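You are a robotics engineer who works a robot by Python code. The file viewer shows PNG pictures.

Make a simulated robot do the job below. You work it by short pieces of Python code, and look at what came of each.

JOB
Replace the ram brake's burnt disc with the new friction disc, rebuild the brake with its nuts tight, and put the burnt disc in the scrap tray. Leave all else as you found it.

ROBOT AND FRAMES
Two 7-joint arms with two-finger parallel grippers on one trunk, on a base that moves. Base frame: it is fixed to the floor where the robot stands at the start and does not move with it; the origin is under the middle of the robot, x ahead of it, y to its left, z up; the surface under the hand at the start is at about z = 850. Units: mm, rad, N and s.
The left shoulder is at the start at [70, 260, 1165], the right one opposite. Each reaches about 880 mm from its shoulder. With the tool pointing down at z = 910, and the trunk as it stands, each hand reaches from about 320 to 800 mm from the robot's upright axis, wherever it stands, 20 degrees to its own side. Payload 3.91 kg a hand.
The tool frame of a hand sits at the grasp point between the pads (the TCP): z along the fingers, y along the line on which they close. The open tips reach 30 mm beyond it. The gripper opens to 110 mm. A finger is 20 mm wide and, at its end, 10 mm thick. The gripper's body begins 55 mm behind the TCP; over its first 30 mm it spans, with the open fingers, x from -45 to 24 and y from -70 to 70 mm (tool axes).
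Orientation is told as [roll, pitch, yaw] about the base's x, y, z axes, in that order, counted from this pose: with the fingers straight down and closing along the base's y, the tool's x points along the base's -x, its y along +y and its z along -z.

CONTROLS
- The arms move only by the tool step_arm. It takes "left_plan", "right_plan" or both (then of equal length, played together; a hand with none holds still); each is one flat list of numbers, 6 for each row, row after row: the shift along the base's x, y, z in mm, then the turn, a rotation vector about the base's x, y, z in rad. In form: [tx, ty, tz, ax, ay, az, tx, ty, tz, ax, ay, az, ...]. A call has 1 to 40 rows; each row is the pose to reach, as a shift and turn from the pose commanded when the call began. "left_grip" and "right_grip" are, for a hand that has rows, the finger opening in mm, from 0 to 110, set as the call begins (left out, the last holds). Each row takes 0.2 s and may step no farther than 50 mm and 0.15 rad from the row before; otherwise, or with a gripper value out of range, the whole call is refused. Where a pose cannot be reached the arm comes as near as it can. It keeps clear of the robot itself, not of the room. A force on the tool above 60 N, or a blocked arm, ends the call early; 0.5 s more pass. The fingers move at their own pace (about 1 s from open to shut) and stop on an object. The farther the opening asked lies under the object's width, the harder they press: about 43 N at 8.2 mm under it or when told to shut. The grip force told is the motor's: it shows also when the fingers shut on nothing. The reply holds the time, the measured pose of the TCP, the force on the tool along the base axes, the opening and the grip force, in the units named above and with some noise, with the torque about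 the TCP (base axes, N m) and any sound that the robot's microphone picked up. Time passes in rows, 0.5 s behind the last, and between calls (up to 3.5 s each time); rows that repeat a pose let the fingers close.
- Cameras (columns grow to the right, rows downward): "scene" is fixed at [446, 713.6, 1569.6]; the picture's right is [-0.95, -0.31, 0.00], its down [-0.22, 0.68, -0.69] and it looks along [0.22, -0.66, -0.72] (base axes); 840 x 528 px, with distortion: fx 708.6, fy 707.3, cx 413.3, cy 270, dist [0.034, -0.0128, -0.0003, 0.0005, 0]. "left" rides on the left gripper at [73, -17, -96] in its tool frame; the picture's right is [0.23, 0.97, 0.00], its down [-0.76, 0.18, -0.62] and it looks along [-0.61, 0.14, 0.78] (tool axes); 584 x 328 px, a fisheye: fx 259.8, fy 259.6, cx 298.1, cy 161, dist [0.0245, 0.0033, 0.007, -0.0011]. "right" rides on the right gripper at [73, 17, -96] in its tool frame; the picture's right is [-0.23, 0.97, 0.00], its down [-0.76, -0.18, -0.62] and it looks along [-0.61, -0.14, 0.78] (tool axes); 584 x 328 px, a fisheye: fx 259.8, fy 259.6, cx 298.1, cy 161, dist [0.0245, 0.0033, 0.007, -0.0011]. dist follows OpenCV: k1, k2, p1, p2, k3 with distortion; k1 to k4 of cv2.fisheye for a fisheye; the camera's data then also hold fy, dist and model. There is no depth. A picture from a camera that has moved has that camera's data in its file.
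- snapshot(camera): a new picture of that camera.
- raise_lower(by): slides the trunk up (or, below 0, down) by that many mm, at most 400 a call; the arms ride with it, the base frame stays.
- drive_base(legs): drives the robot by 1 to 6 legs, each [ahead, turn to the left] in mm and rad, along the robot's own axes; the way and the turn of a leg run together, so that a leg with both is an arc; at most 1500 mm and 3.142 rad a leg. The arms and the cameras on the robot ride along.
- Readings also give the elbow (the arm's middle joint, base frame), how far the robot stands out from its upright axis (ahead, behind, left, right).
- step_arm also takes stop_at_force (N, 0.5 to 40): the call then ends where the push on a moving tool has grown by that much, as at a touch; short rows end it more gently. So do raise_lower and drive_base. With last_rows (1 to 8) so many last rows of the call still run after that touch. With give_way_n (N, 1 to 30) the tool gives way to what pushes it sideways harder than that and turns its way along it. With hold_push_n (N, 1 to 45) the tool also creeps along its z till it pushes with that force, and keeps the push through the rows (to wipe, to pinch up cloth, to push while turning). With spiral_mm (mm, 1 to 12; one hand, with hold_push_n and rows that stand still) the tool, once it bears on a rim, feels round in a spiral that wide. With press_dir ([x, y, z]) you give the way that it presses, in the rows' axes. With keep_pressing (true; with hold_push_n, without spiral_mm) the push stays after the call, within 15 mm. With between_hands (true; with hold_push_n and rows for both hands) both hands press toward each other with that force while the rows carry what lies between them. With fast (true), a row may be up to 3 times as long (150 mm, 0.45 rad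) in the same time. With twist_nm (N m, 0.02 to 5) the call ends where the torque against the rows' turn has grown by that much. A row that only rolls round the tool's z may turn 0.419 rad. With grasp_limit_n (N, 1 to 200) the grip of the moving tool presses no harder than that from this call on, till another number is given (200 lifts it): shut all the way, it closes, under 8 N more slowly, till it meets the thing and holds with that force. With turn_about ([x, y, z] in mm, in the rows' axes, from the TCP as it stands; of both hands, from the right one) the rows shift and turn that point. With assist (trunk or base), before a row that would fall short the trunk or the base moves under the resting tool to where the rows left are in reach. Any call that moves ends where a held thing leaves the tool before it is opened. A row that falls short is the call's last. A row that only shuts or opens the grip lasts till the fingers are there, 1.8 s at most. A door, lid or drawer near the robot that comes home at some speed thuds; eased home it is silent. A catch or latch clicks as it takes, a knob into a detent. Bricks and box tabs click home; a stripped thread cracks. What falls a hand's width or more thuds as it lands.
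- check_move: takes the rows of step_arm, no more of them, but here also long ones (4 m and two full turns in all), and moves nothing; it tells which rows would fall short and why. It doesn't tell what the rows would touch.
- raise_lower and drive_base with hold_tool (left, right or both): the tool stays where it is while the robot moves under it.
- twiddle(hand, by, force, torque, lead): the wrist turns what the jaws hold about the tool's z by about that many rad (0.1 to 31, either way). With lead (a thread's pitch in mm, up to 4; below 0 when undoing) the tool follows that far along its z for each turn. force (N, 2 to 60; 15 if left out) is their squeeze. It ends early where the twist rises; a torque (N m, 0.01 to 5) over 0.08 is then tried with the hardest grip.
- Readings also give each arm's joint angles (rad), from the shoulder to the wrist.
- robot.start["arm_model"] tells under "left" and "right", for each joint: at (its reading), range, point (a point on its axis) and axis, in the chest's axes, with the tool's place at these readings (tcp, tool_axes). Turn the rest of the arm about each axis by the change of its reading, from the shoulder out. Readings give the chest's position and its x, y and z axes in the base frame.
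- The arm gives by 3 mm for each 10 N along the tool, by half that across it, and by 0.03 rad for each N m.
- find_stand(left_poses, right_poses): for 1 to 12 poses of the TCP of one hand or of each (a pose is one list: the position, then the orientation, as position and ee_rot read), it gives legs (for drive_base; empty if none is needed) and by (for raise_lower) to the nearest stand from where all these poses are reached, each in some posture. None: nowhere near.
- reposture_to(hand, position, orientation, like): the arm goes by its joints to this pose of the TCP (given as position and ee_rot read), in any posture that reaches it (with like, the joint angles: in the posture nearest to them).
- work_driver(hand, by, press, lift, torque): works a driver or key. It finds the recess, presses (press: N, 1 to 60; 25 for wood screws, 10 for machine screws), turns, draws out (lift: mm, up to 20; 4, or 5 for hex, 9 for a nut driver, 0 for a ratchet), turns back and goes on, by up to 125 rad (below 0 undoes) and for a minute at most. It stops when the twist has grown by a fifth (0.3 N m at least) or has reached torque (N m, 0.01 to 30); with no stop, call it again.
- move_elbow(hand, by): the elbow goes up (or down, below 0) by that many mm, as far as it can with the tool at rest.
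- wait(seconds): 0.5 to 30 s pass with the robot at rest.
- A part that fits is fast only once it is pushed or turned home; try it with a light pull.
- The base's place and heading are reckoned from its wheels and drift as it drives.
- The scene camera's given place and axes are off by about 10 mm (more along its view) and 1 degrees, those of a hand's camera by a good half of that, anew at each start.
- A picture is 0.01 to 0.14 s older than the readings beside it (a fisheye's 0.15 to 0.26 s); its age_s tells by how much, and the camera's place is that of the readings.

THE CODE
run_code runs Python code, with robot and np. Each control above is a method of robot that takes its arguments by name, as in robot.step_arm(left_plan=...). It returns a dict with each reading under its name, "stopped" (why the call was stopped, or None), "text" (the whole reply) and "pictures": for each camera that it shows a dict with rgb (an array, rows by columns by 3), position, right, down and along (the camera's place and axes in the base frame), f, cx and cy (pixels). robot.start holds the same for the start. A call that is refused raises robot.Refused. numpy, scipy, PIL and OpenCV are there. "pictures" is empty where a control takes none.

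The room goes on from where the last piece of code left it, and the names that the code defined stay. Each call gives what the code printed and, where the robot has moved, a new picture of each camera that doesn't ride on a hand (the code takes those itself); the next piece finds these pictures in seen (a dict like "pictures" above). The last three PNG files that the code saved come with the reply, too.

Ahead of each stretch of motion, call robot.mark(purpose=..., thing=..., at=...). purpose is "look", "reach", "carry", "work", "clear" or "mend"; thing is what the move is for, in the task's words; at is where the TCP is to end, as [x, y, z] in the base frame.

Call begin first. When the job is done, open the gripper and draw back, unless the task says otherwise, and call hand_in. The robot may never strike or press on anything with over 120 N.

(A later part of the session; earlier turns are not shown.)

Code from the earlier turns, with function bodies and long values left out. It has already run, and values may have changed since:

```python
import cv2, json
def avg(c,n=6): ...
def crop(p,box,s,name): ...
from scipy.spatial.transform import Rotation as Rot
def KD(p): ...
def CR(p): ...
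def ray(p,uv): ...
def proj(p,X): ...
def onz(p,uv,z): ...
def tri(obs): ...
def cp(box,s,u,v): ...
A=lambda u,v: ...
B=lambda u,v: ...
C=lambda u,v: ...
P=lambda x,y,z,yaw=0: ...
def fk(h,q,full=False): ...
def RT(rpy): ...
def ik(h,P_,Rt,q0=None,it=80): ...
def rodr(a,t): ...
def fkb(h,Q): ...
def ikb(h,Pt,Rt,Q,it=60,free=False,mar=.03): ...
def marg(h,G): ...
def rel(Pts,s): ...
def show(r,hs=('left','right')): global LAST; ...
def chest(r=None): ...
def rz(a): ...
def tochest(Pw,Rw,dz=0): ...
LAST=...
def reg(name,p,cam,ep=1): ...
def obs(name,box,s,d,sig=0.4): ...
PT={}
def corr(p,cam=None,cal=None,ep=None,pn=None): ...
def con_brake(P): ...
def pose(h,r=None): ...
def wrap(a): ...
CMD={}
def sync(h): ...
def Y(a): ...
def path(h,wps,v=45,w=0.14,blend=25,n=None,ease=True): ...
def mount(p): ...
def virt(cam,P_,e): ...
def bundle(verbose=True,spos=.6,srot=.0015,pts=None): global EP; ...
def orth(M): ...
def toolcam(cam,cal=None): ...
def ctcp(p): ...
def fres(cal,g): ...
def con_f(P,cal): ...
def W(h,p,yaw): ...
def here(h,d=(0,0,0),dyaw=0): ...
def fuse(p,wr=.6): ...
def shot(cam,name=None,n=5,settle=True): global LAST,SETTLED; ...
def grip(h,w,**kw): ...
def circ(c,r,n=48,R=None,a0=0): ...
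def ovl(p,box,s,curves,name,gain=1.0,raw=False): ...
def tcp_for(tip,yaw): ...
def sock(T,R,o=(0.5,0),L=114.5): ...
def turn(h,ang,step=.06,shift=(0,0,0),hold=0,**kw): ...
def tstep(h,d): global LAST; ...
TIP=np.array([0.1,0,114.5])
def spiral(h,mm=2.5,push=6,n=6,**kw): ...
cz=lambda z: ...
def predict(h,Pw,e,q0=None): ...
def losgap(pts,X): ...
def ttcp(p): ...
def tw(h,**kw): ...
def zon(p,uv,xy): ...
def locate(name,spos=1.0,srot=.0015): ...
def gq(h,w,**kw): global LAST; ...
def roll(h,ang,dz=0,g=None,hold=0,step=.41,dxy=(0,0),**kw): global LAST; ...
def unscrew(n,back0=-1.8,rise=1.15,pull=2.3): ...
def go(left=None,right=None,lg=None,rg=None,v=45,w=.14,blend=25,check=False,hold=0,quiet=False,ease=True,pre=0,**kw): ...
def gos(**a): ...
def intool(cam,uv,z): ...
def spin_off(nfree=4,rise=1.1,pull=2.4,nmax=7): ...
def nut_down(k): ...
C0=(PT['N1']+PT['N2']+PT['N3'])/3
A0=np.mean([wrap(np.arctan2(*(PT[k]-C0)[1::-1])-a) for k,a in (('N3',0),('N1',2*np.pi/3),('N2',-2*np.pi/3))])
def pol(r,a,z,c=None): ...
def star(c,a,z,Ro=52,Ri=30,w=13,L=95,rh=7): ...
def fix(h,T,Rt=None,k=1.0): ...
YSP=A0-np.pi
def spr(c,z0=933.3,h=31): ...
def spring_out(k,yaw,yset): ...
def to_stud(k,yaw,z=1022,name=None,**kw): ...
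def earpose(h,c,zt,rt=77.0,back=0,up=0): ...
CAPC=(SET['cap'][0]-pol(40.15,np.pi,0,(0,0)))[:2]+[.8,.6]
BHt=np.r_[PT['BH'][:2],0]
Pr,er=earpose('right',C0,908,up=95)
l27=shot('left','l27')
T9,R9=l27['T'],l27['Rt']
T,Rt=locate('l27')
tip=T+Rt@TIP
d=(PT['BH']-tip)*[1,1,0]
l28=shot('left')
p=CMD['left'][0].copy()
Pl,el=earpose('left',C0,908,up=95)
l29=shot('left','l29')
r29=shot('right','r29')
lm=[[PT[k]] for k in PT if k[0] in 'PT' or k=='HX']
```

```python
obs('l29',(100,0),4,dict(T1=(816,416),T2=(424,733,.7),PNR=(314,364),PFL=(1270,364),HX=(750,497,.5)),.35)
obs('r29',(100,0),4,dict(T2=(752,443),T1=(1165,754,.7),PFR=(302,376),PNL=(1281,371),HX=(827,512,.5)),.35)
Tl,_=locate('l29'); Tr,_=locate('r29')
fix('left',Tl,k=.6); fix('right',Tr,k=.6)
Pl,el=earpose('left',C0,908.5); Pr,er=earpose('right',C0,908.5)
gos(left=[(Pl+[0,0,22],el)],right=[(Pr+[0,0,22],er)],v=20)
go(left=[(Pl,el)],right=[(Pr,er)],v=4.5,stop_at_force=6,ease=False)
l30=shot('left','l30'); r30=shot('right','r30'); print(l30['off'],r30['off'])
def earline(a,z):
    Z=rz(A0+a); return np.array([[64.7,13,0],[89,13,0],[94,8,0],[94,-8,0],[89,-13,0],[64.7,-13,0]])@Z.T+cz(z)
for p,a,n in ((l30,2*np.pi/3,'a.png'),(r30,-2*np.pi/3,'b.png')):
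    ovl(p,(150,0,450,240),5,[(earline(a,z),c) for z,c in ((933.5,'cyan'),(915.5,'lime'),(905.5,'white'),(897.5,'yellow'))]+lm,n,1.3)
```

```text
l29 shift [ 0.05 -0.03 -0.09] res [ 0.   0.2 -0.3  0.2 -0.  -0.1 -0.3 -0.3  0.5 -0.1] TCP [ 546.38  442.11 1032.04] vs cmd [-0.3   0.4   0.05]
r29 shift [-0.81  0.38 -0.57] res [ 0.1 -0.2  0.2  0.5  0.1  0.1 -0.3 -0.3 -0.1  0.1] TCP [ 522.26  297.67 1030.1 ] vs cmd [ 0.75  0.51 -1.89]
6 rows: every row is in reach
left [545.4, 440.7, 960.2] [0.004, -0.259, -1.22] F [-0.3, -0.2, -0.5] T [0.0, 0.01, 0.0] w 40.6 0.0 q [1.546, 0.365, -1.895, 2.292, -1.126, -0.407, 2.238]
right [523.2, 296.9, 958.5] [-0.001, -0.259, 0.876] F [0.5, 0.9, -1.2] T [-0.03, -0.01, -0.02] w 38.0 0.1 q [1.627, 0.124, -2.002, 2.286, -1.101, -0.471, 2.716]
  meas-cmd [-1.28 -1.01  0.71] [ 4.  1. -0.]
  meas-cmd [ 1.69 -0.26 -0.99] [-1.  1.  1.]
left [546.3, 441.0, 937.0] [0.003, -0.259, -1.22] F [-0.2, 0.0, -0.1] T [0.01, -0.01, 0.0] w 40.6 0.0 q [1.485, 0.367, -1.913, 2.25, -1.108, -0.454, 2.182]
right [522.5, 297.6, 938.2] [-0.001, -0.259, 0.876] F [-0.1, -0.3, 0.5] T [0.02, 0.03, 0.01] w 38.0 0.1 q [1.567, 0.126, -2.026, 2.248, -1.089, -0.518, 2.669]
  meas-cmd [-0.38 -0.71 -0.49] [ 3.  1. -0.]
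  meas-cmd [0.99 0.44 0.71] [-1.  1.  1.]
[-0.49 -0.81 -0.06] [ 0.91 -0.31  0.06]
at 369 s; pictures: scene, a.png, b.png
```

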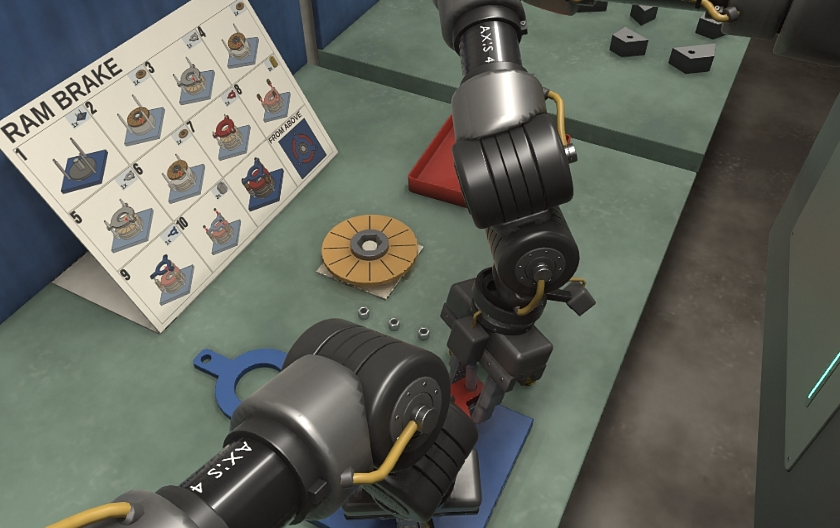

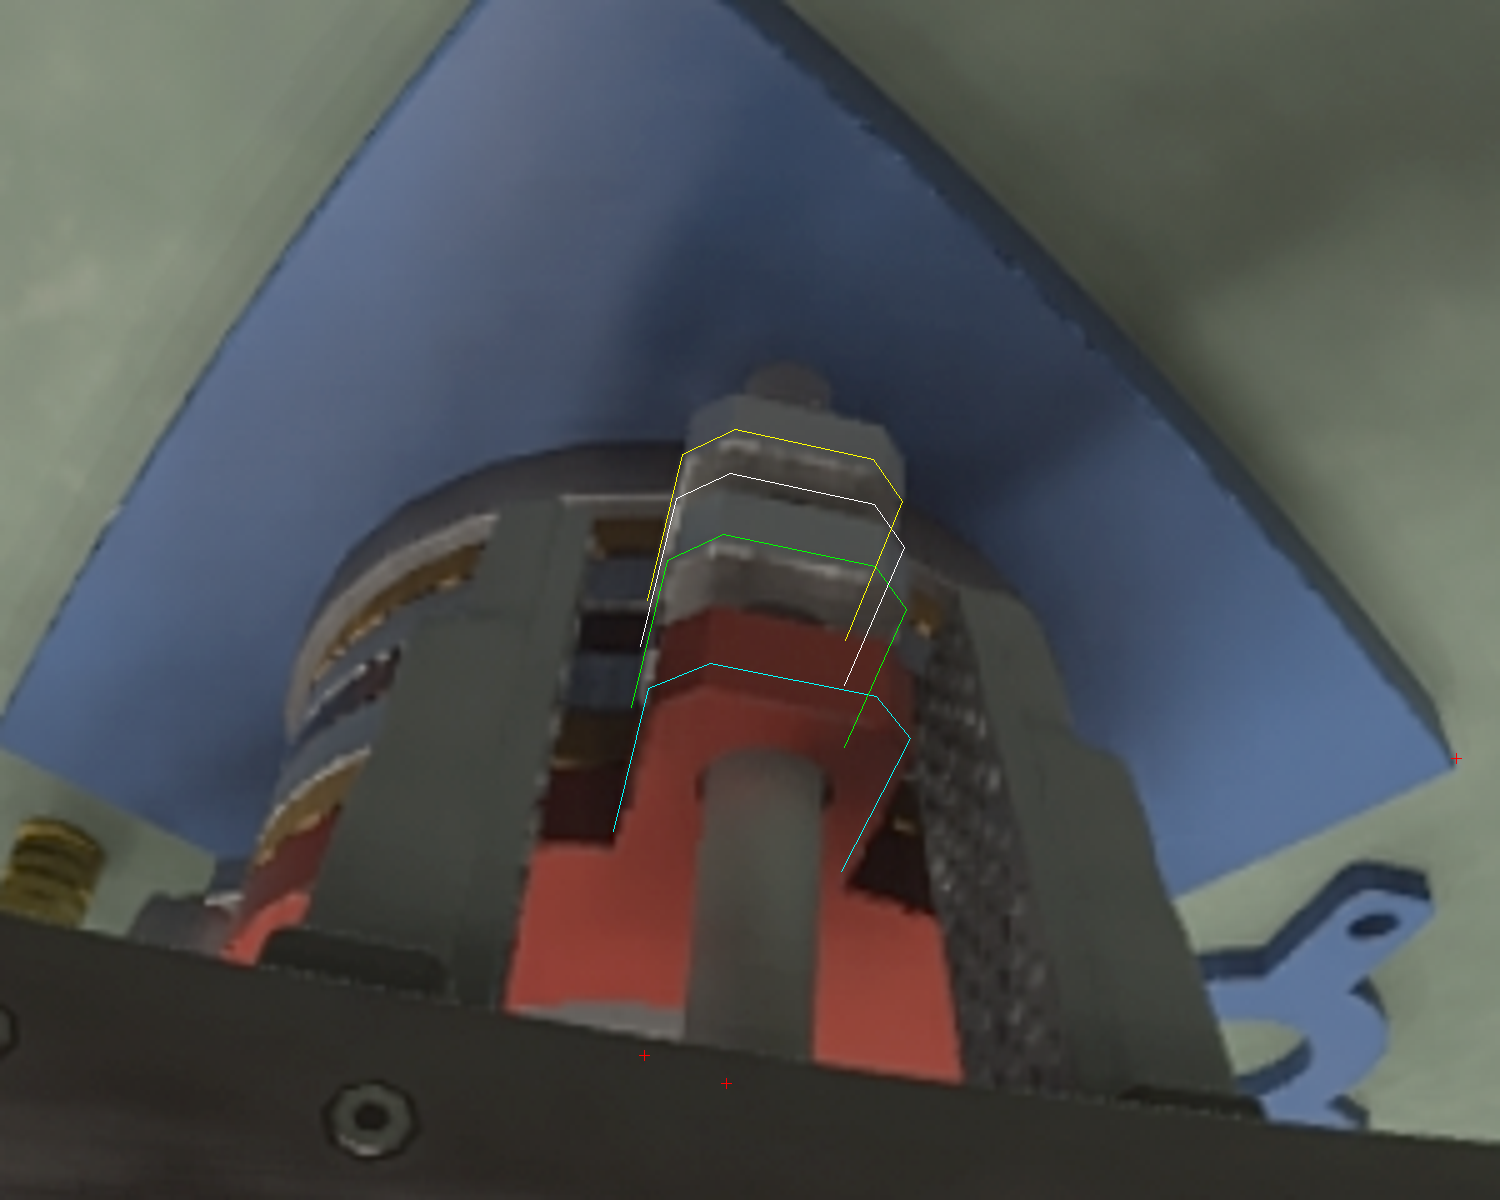

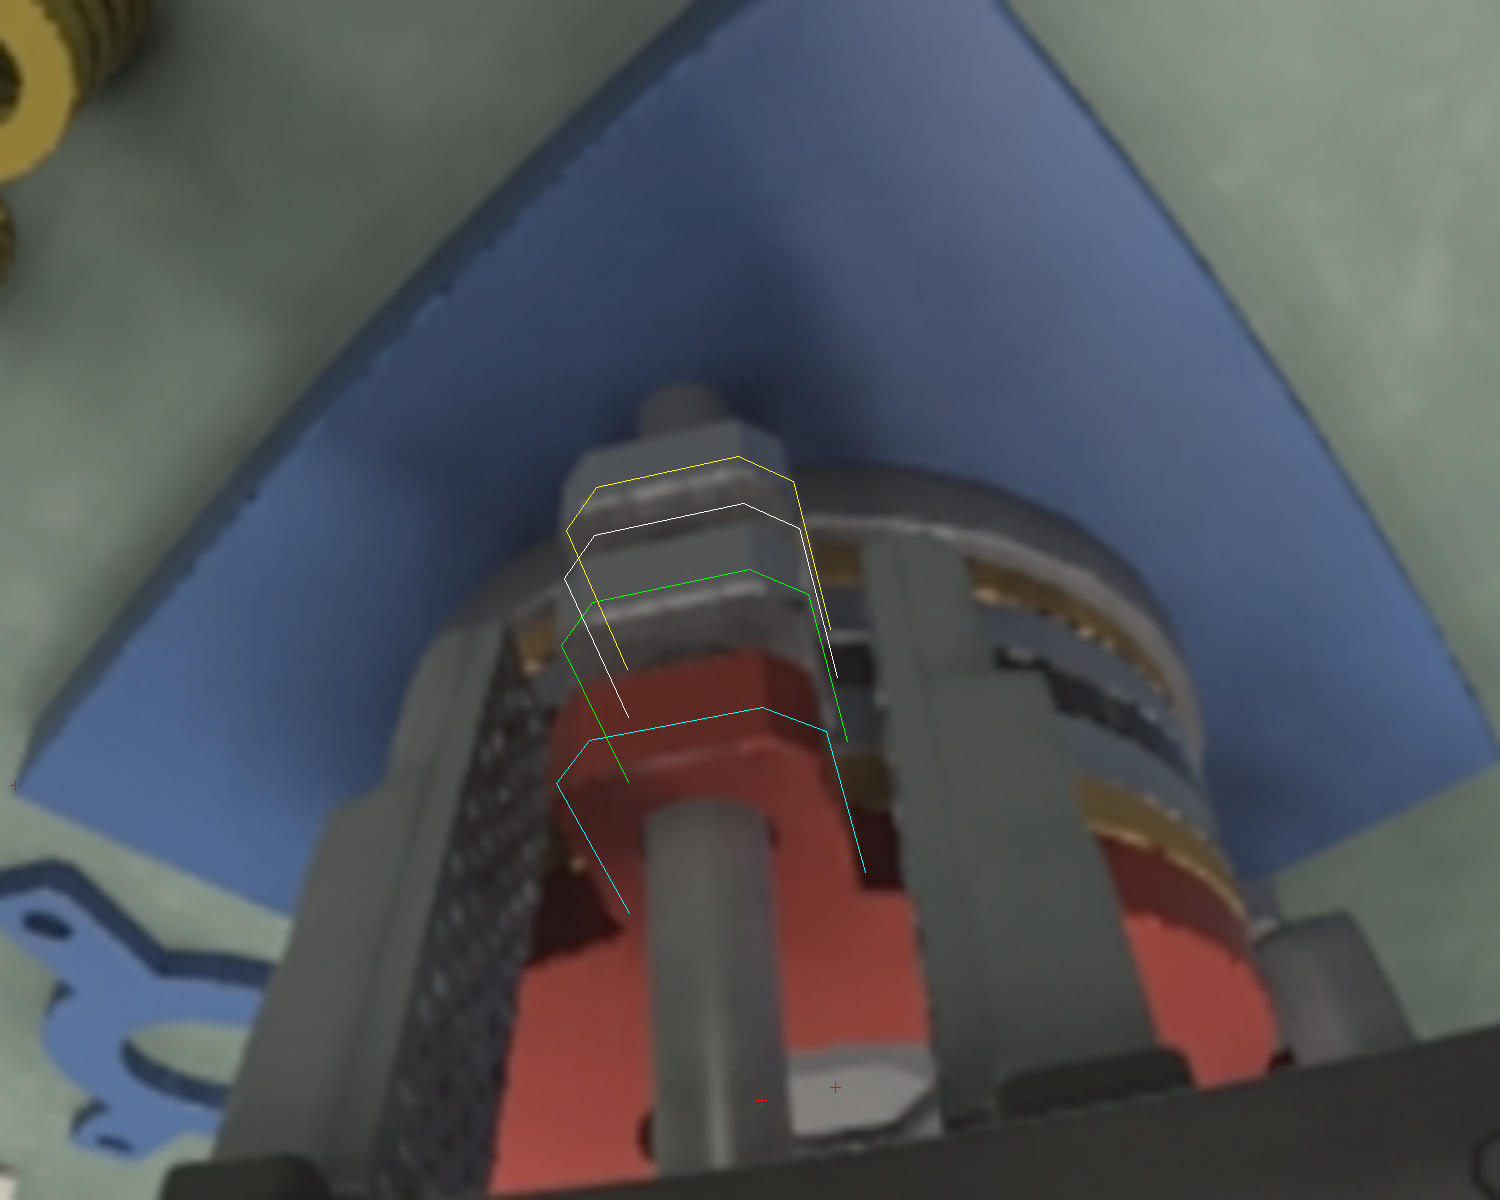

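```python
def both(r=None):
    r=r or LAST
    for h in ('left','right'): print('  ',h,r[h+'_position'],r[h+'_ee_rot'],'F',r[h+'_force'],'T',r[h+'_ft_torque'],'w',r[h+'_grip_width'],r[h+'_finger_force'])
    print('   chest',r['chest position'],r['trunk travel left (down, up)'],r['stopped'] or '',[l for l in r['text'].split('\n') if 'sound' in l or 'heard' in l or 'mean' in l] or '','t',r['t'])
def grip2(w,**kw):
    global LAST
    LAST=robot.step_arm(left_plan=[0]*6,right_plan=[0]*6,left_grip=w,right_grip=w,**kw); both(); return LAST
def trunk(by,**kw):
    global LAST
    t0=LAST['trunk travel left (down, up)'][1]
    LAST=robot.raise_lower(by=by,**kw); both()
    d=by if not LAST['stopped'] else t0-LAST['trunk travel left (down, up)'][1]
    for h in CMD: CMD[h][0][2]+=d
    return LAST
grip2(0,grasp_limit_n=200)
PACKG={h:(CMD[h][0].copy(),CMD[h][1].copy()) for h in CMD}
l31=shot('left','l31'); r31=shot('right','r31'); both()
robot.mark(purpose='carry',thing='plate pack off the studs onto the cap',at=[float(v) for v in earpose('left',CAPC,864)[0]])
trunk(10,stop_at_force=28)
l32=shot('left','l32'); r32=shot('right','r32'); both()
for p,a,n in ((l32,2*np.pi/3,'a.png'),(r32,-2*np.pi/3,'b.png')):
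    ovl(p,(150,0,450,240),4,lm,n,1.3)
```

```text
left [545.8, 441.7, 936.5] [0.004, -0.258, -1.218] F [1.5, 1.3, 0.8] T [-0.18, -0.01, -0.01] w 25.8 43.3
   right [522.7, 297.8, 938.2] [0.0, -0.259, 0.878] F [0.1, 0.1, 0.2] T [0.41, 0.01, 0.33] w 25.8 42.4
   chest [166.9, 365.4, 1297.4] [-807.0, 133.0]  ['left_mean force: [0.36, 0.66, 0.59]', 'right_mean force: [0.05, 0.25, 0.27]'] t 370.2
   left [545.8, 441.6, 936.5] [0.004, -0.258, -1.217] F [2.2, 0.6, 1.4] T [-0.05, -0.11, 0.14] w 25.8 43.0
   right [522.7, 297.8, 938.2] [0.0, -0.259, 0.878] F [-0.2, 0.4, 0.1] T [0.09, 0.07, 0.13] w 25.8 42.9
   chest [166.9, 365.4, 1297.4] [-807.0, 133.0]  ['left_mean force: [1.54, 0.03, 0.99]', 'right_mean force: [-0.42, 0.04, 0.23]'] t 370.7
   left [547.4, 441.6, 940.7] [-0.014, -0.248, -1.212] F [0.6, 1.9, -13.1] T [0.27, 0.57, 0.38] w 25.7 42.7
   right [522.9, 297.2, 942.4] [0.013, -0.25, 0.874] F [-2.7, -1.7, -14.2] T [-0.12, 0.54, -0.13] w 25.9 42.6
   chest [169.6, 366.1, 1306.9] [-817.0, 123.0]   t 372.2
   left [547.3, 441.5, 941.0] [-0.013, -0.248, -1.211] F [2.3, 2.5, -12.5] T [-0.51, 0.58, -0.15] w 25.7 42.9
   right [522.8, 297.1, 942.7] [0.012, -0.252, 0.874] F [-2.9, -2.7, -13.6] T [0.66, 0.45, 0.39] w 25.9 43.4
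   chest [169.3, 366.1, 1306.9] [-817.0, 123.0]  ['left_mean force: [2.1, 1.66, -13.04]', 'right_mean force: [-2.59, -1.75, -12.68]'] t 372.7
at 373 s; pictures: scene, a.png, b.png
```

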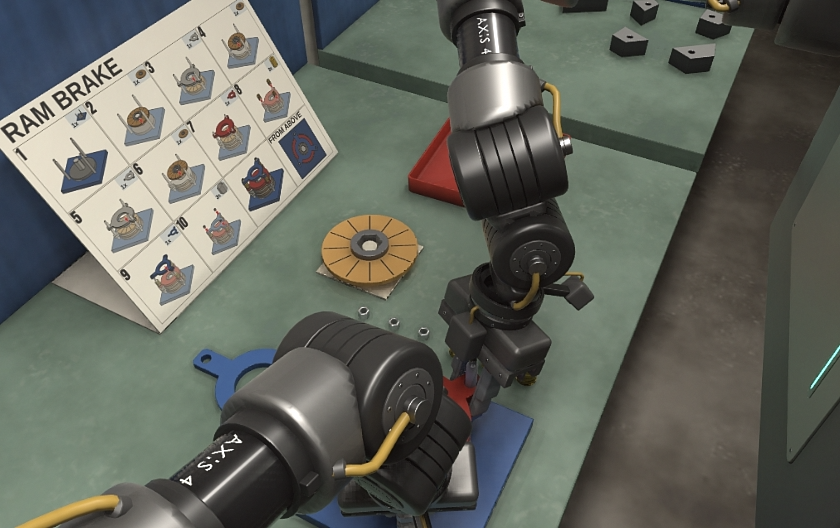

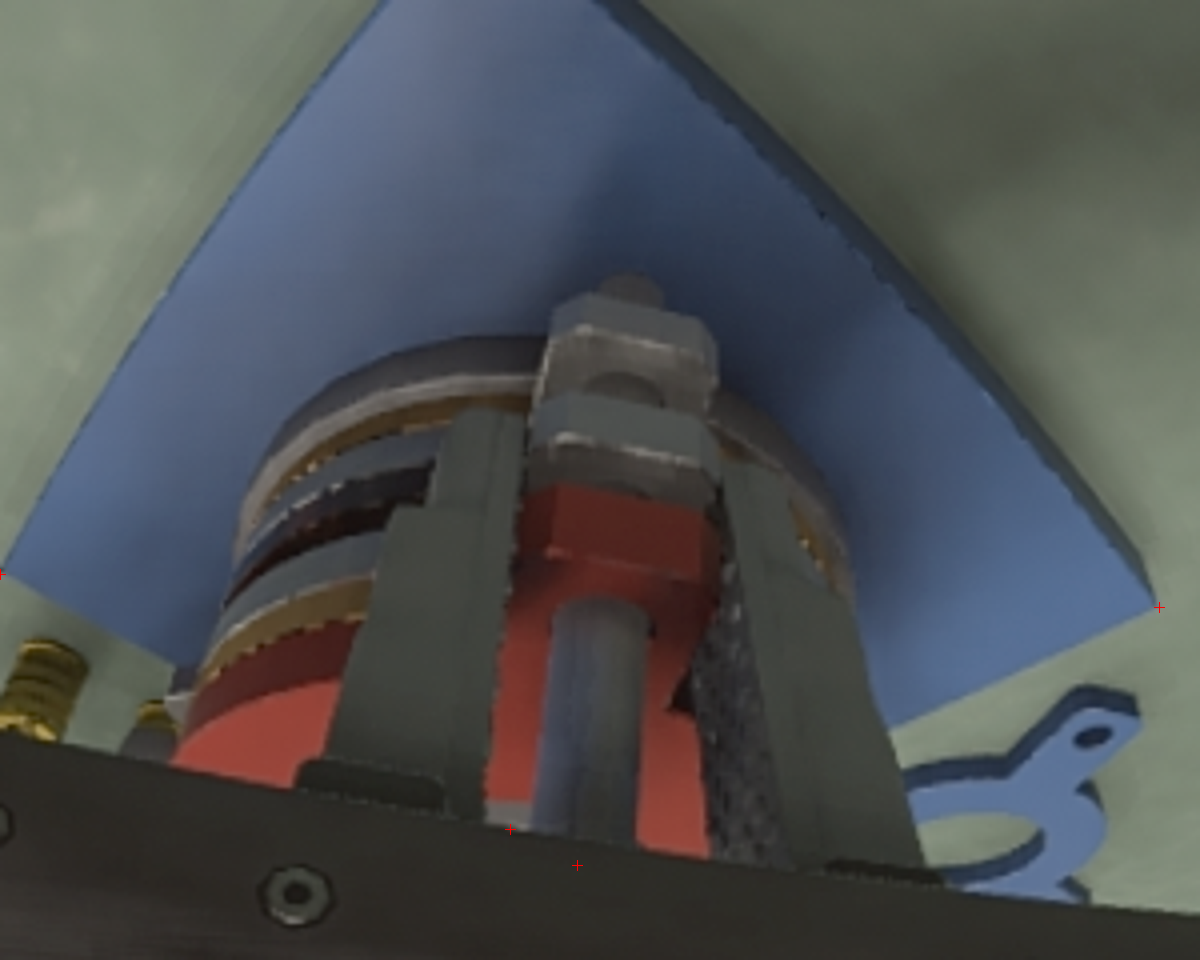

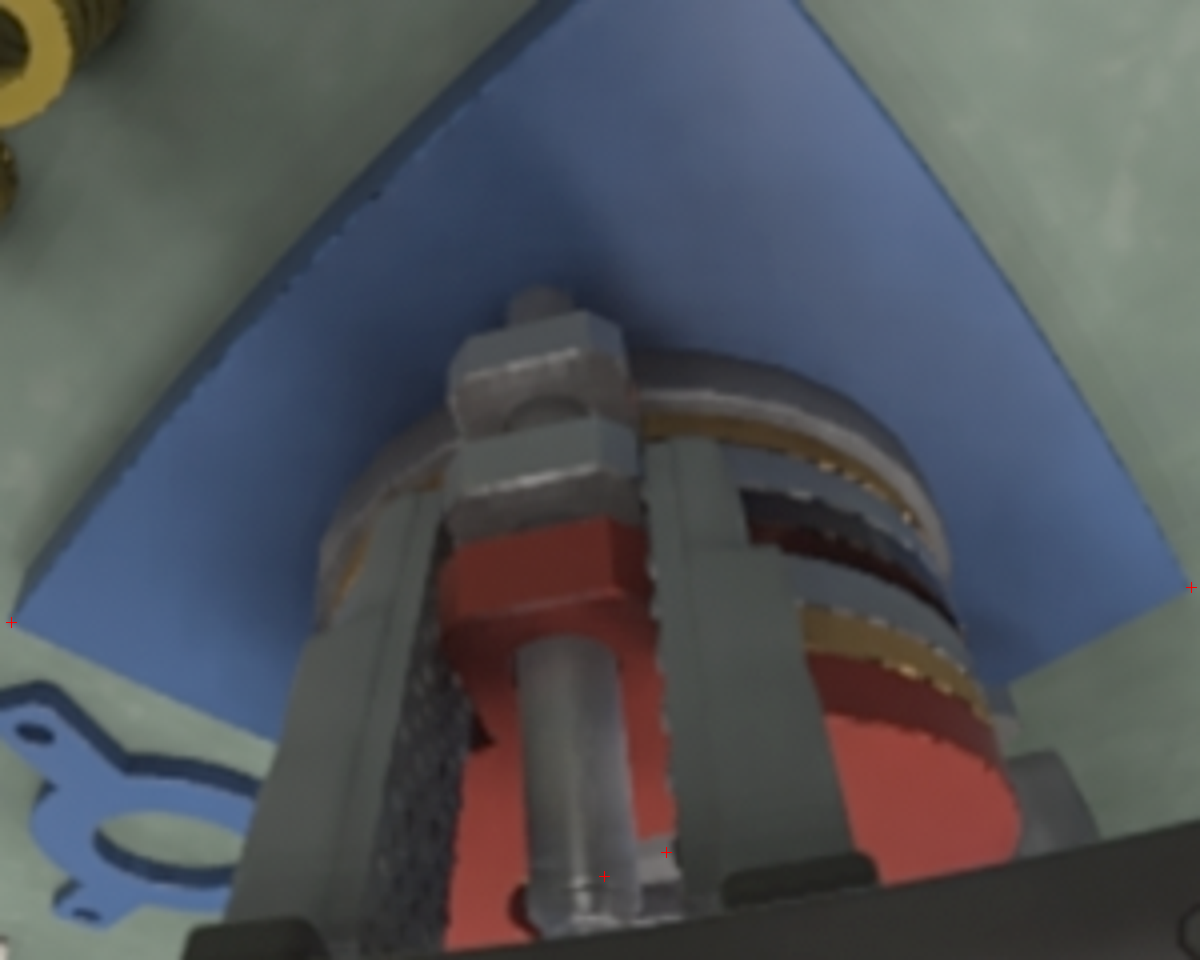

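```python
def shift(a,b,box,gain=1):
    g=lambda p:cv2.resize(cv2.cvtColor(p['rgb'],cv2.COLOR_RGB2GRAY).astype(np.float32),None,fx=4,fy=4,interpolation=cv2.INTER_CUBIC)
    A_,B_=g(a),g(b); x0,y0,x1,y1=[int(v*4) for v in box]; m=16
    res=cv2.matchTemplate(B_[y0-m:y1+m,x0-m:x1+m],A_[y0:y1,x0:x1],cv2.TM_CCOEFF_NORMED); j,i=np.unravel_index(res.argmax(),res.shape)
    return (i-m)/4,(j-m)/4,round(float(res.max()),2)
LB={'steel ear':(285,103,325,120),'red ear':(283,119,325,145),'red rim':(205,150,235,180),'finger':(245,120,262,135)}
RB={'steel ear':(267,110,306,129),'red ear':(262,128,310,156),'red rim':(358,158,392,190),'finger':(328,128,345,143)}
def slip(lp,rp):
    print('L',{k:shift(l31,lp,b) for k,b in LB.items()}); print('R',{k:shift(r31,rp,b) for k,b in RB.items()})
slip(l32,r32)
ovl(l31,(150,0,450,240),4,lm,'a.png',1.3);ovl(r31,(150,0,450,240),4,lm,'b.png',1.3)
```

```text
L {'steel ear': (np.float64(0.0), np.float64(0.0), 0.98), 'red ear': (np.float64(0.0), np.float64(0.0), 0.95), 'red rim': (np.float64(0.25), np.float64(0.0), 0.95), 'finger': (np.float64(0.25), np.float64(-0.5), 0.76)}
R {'steel ear': (np.float64(0.0), np.float64(0.0), 0.99), 'red ear': (np.float64(-0.25), np.float64(0.0), 0.97), 'red rim': (np.float64(-0.5), np.float64(0.0), 0.96), 'finger': (np.float64(0.0), np.float64(-0.5), 0.85)}
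at 373 s; pictures: a.png, b.png
```

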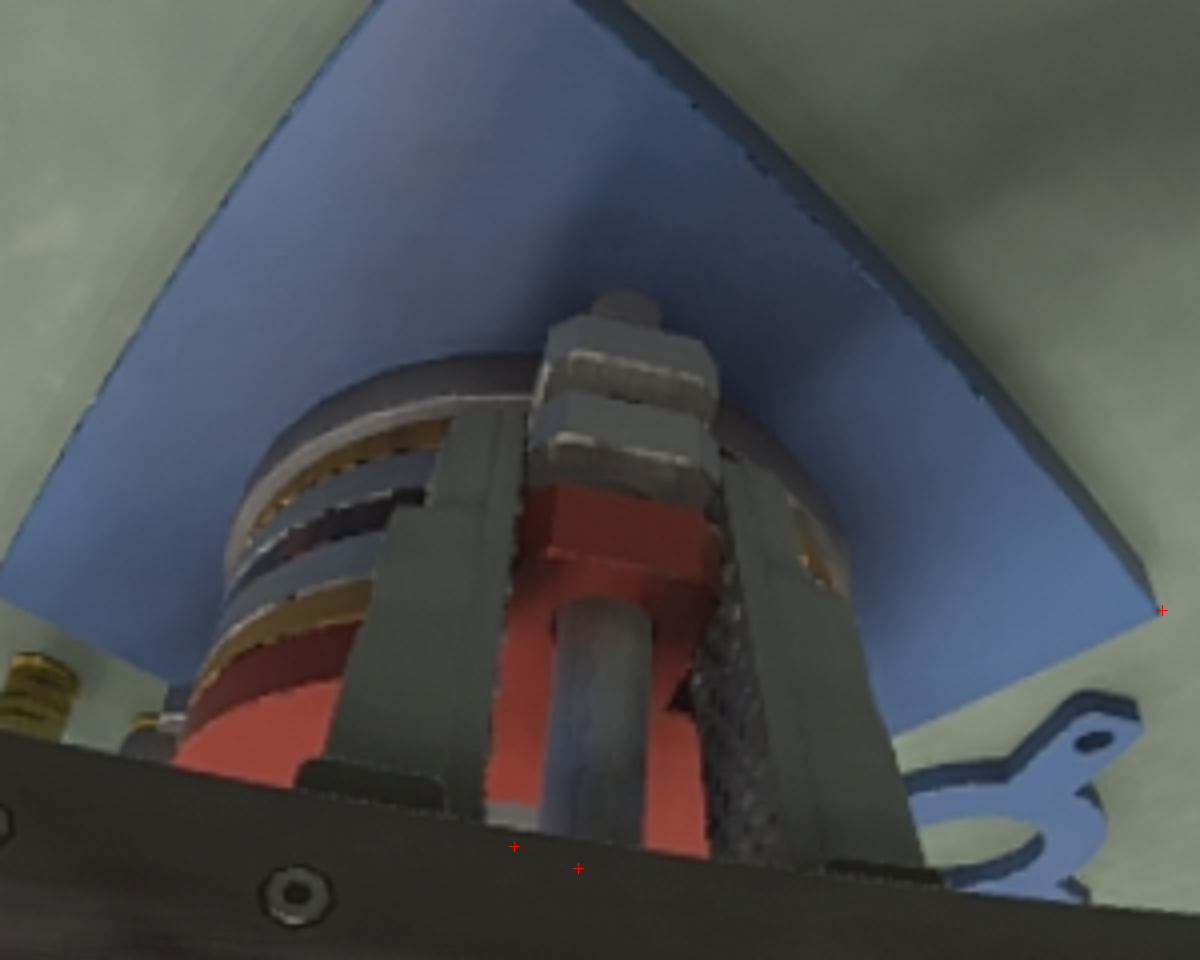

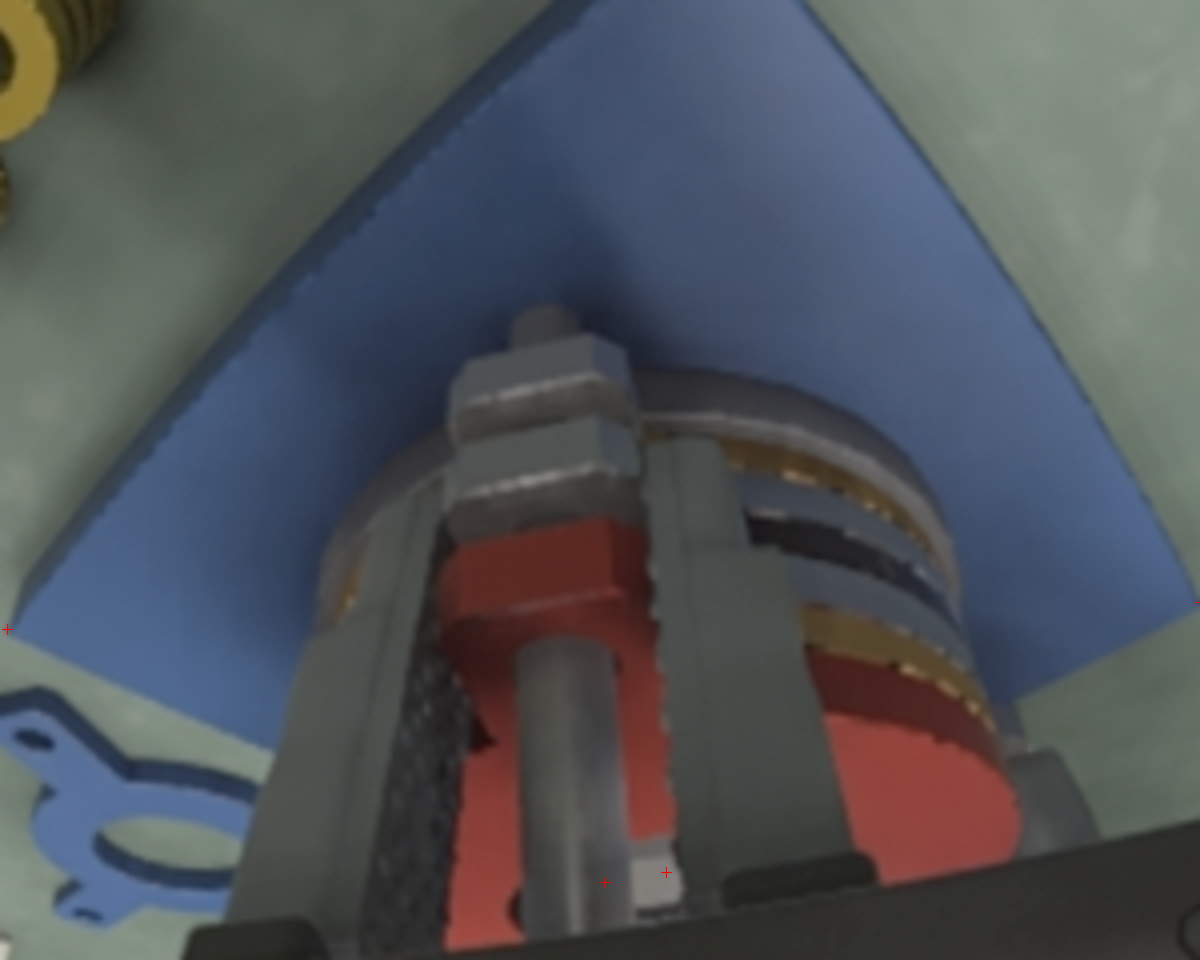

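```python
AX=np.array([np.cos(A0+np.pi/2),np.sin(A0+np.pi/2),0])
def rig(h,d=(0,0,0),rv=(0,0,0),about=None):
    p,e=CMD[h]; Rv=Rot.from_rotvec(rv); e2=(Rv*Rot.from_euler('xyz',e)).as_euler('xyz'); e2[2]=e[2]+wrap(e2[2]-e[2])
    p2=p+np.array(d,float) if about is None else about+Rv.apply(p-about)+np.array(d,float)
    return (p2,e2)
def go2(ds,rv=(0,0,0),about=None,**kw):
    if np.ndim(ds)==1: ds=[ds]
    kw.setdefault('quiet',True)
    r=go(left=[rig('left',d,rv,about) for d in ds],right=[rig('right',d,rv,about) for d in ds],**kw)
    if not kw.get('check'): both()
    return r
go2((-.5,0,4),rv=-.016*AX,v=2,ease=False)
trunk(90,stop_at_force=12)
l33=shot('left','l33'); r33=shot('right','r33'); both(); slip(l33,r33)
ovl(l33,(150,0,450,240),4,lm,'a.png',1.3);ovl(r33,(150,0,450,240),4,lm,'b.png',1.3)
```

```text
left [546.4, 441.1, 946.0] [-0.005, -0.258, -1.214] F [1.3, 1.7, -12.7] T [0.51, 0.53, 0.36] w 25.7 43.0
   right [522.7, 297.8, 947.0] [0.003, -0.254, 0.879] F [-3.2, 0.4, -13.2] T [-0.35, 0.57, -0.1] w 25.9 43.2
   chest [169.2, 366.1, 1306.9] [-817.0, 123.0]   t 373.6
   left [548.4, 441.5, 1036.6] [-0.003, -0.259, -1.214] F [2.6, 4.9, -13.8] T [-0.5, 0.58, -0.02] w 26.1 43.2
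   right [523.9, 297.2, 1037.6] [0.003, -0.259, 0.88] F [-2.7, -4.9, -12.1] T [0.78, 0.48, 0.27] w 26.3 42.8
   chest [170.1, 365.0, 1397.3] [-907.0, 33.0]   t 379.9
   left [548.2, 441.4, 1036.7] [-0.003, -0.259, -1.214] F [2.6, 3.5, -13.5] T [-0.19, 0.55, 0.05] w 26.1 43.0
   right [523.7, 297.1, 1037.7] [0.003, -0.259, 0.88] F [-2.5, -4.3, -12.9] T [0.39, 0.53, 0.27] w 26.3 43.0
   chest [170.0, 365.1, 1397.3] [-907.0, 33.0]  ['left_mean force: [2.55, 3.3, -13.0]', 'right_mean force: [-2.48, -3.15, -12.02]'] t 380.4
L {'steel ear': (np.float64(0.5), np.float64(-0.25), 0.87), 'red ear': (np.float64(-0.75), np.float64(4.0), 0.66), 'red rim': (np.float64(0.0), np.float64(0.75), 0.92), 'finger': (np.float64(1.5), np.float64(-4.0), 0.56)}
R {'steel ear': (np.float64(-0.5), np.float64(-0.25), 0.92), 'red ear': (np.float64(0.0), np.float64(1.0), 0.75), 'red rim': (np.float64(-0.75), np.float64(-0.25), 0.94), 'finger': (np.float64(-0.5), np.float64(-2.0), 0.79)}
at 380 s; pictures: scene, a.png, b.png
```

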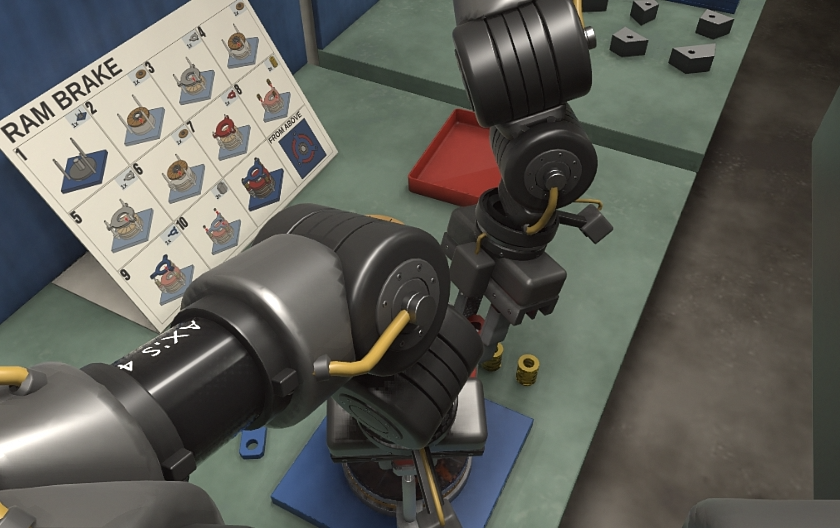

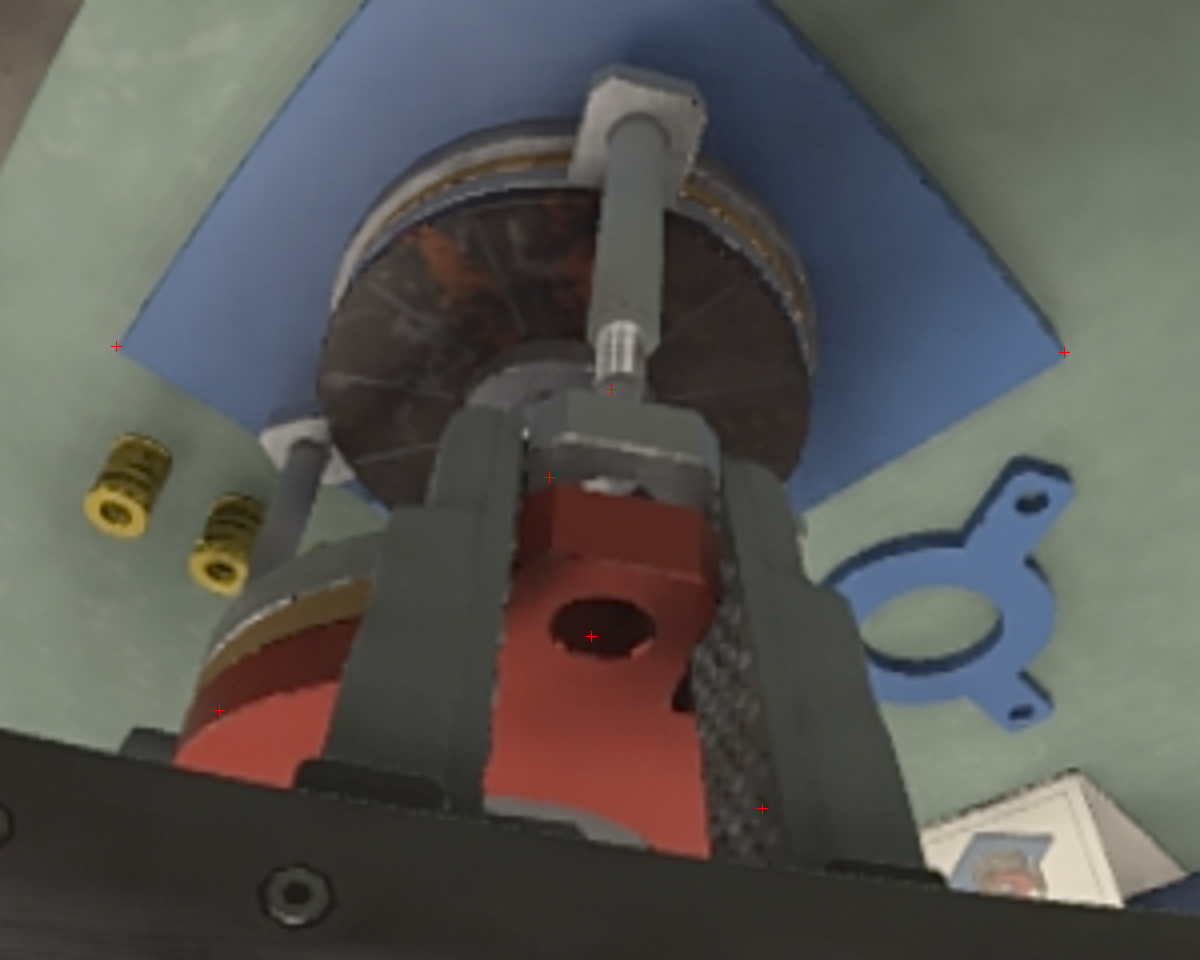

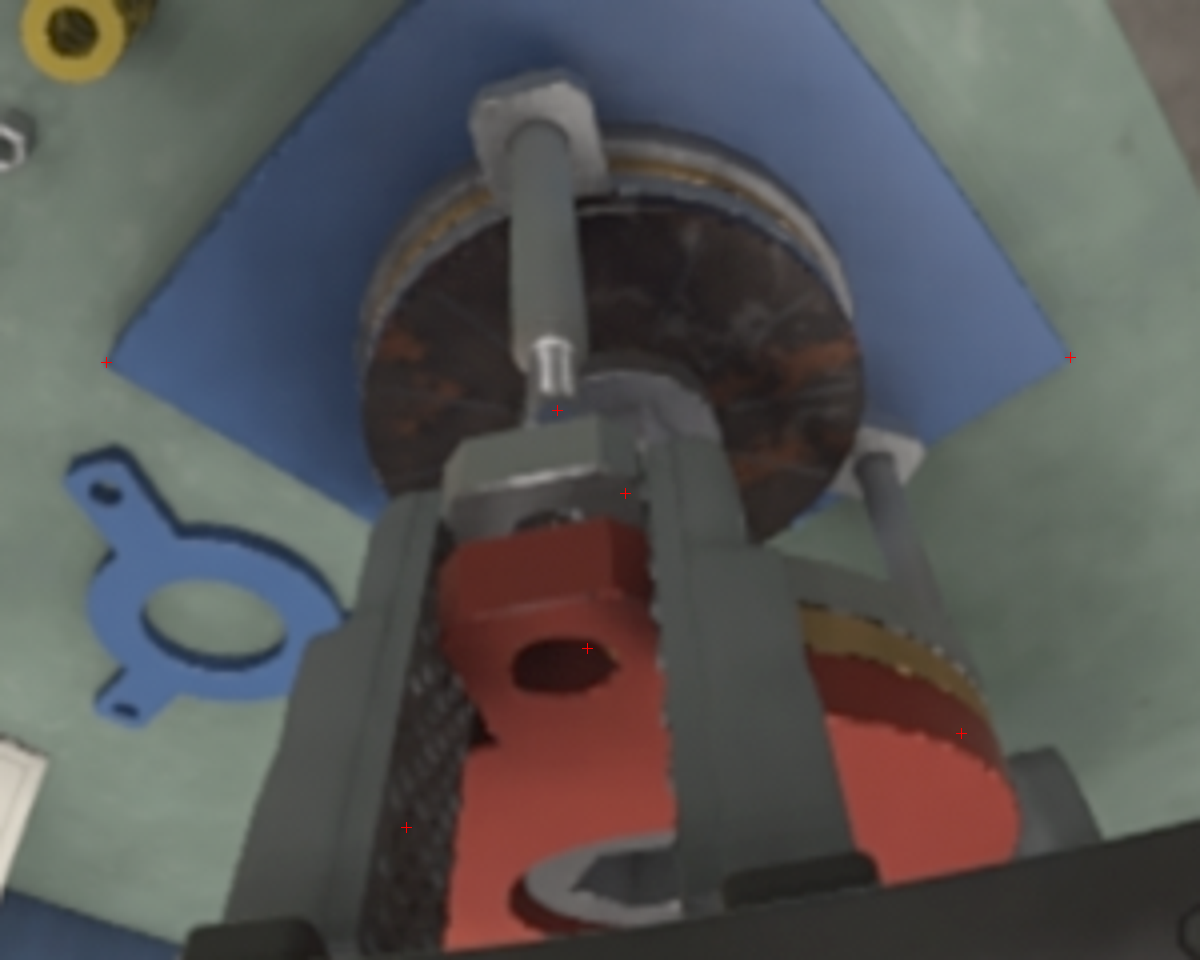

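```python
d=np.r_[CAPC-C0[:2],0]+[-1,0,0]
ds=[d,d+[0,0,-32]]
if go2(ds,v=26,blend=22,check=True):
    go2(ds,v=26,blend=22)
    trunk(-100)
    l34=shot('left','l34'); r34=shot('right','r34'); both(); slip(l34,r34)
    cs=star(CAPC,A0,860.5,L=92.5)
    ovl(l34,(150,0,450,240),4,cs,'a.png',1.3);ovl(r34,(150,0,450,240),4,cs,'b.png',1.3)
```

```text
11 rows: every row is in reach
   left [742.6, 401.1, 1007.0] [0.0, -0.255, -1.214] F [3.6, 1.6, -15.0] T [0.24, 0.48, 0.22] w 26.2 43.1
   right [717.9, 256.8, 1007.0] [0.003, -0.264, 0.883] F [-4.4, -1.4, -11.7] T [0.21, 0.52, 0.33] w 26.3 42.8
   chest [171.4, 364.8, 1396.5] [-907.0, 33.0]   t 383.1
   left [741.3, 400.6, 909.2] [-0.002, -0.255, -1.214] F [4.4, 2.2, -14.9] T [0.09, 0.49, 0.21] w 26.2 42.9
   right [718.2, 257.2, 908.3] [0.002, -0.262, 0.886] F [-4.0, -3.4, -11.5] T [0.27, 0.52, 0.37] w 26.3 43.5
   chest [170.7, 365.1, 1298.8] [-807.0, 133.0]   t 384.9
   left [742.4, 400.5, 908.6] [-0.002, -0.255, -1.214] F [4.8, 2.4, -12.7] T [0.11, 0.49, 0.23] w 26.2 43.1
   right [719.6, 257.0, 907.3] [0.002, -0.262, 0.886] F [-4.2, -3.5, -11.0] T [0.25, 0.58, 0.34] w 26.3 42.7
   chest [171.2, 364.9, 1298.8] [-807.0, 133.0]  ['left_mean force: [4.29, 2.16, -14.76]', 'right_mean force: [-4.49, -2.83, -11.18]'] t 385.4
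L {'steel ear': (np.float64(0.0), np.float64(-0.25), 0.73), 'red ear': (np.float64(0.0), np.float64(0.0), 0.65), 'red rim': (np.float64(0.0), np.float64(0.75), 0.87), 'finger': (np.float64(0.25), np.float64(-0.5), 0.84)}
R {'steel ear': (np.float64(2.25), np.float64(-1.25), 0.91), 'red ear': (np.float64(0.0), np.float64(-0.25), 0.7), 'red rim': (np.float64(2.75), np.float64(1.25), 0.87), 'finger': (np.float64(0.25), np.float64(-1.25), 0.86)}
at 385 s; pictures: scene, a.png, b.png
```

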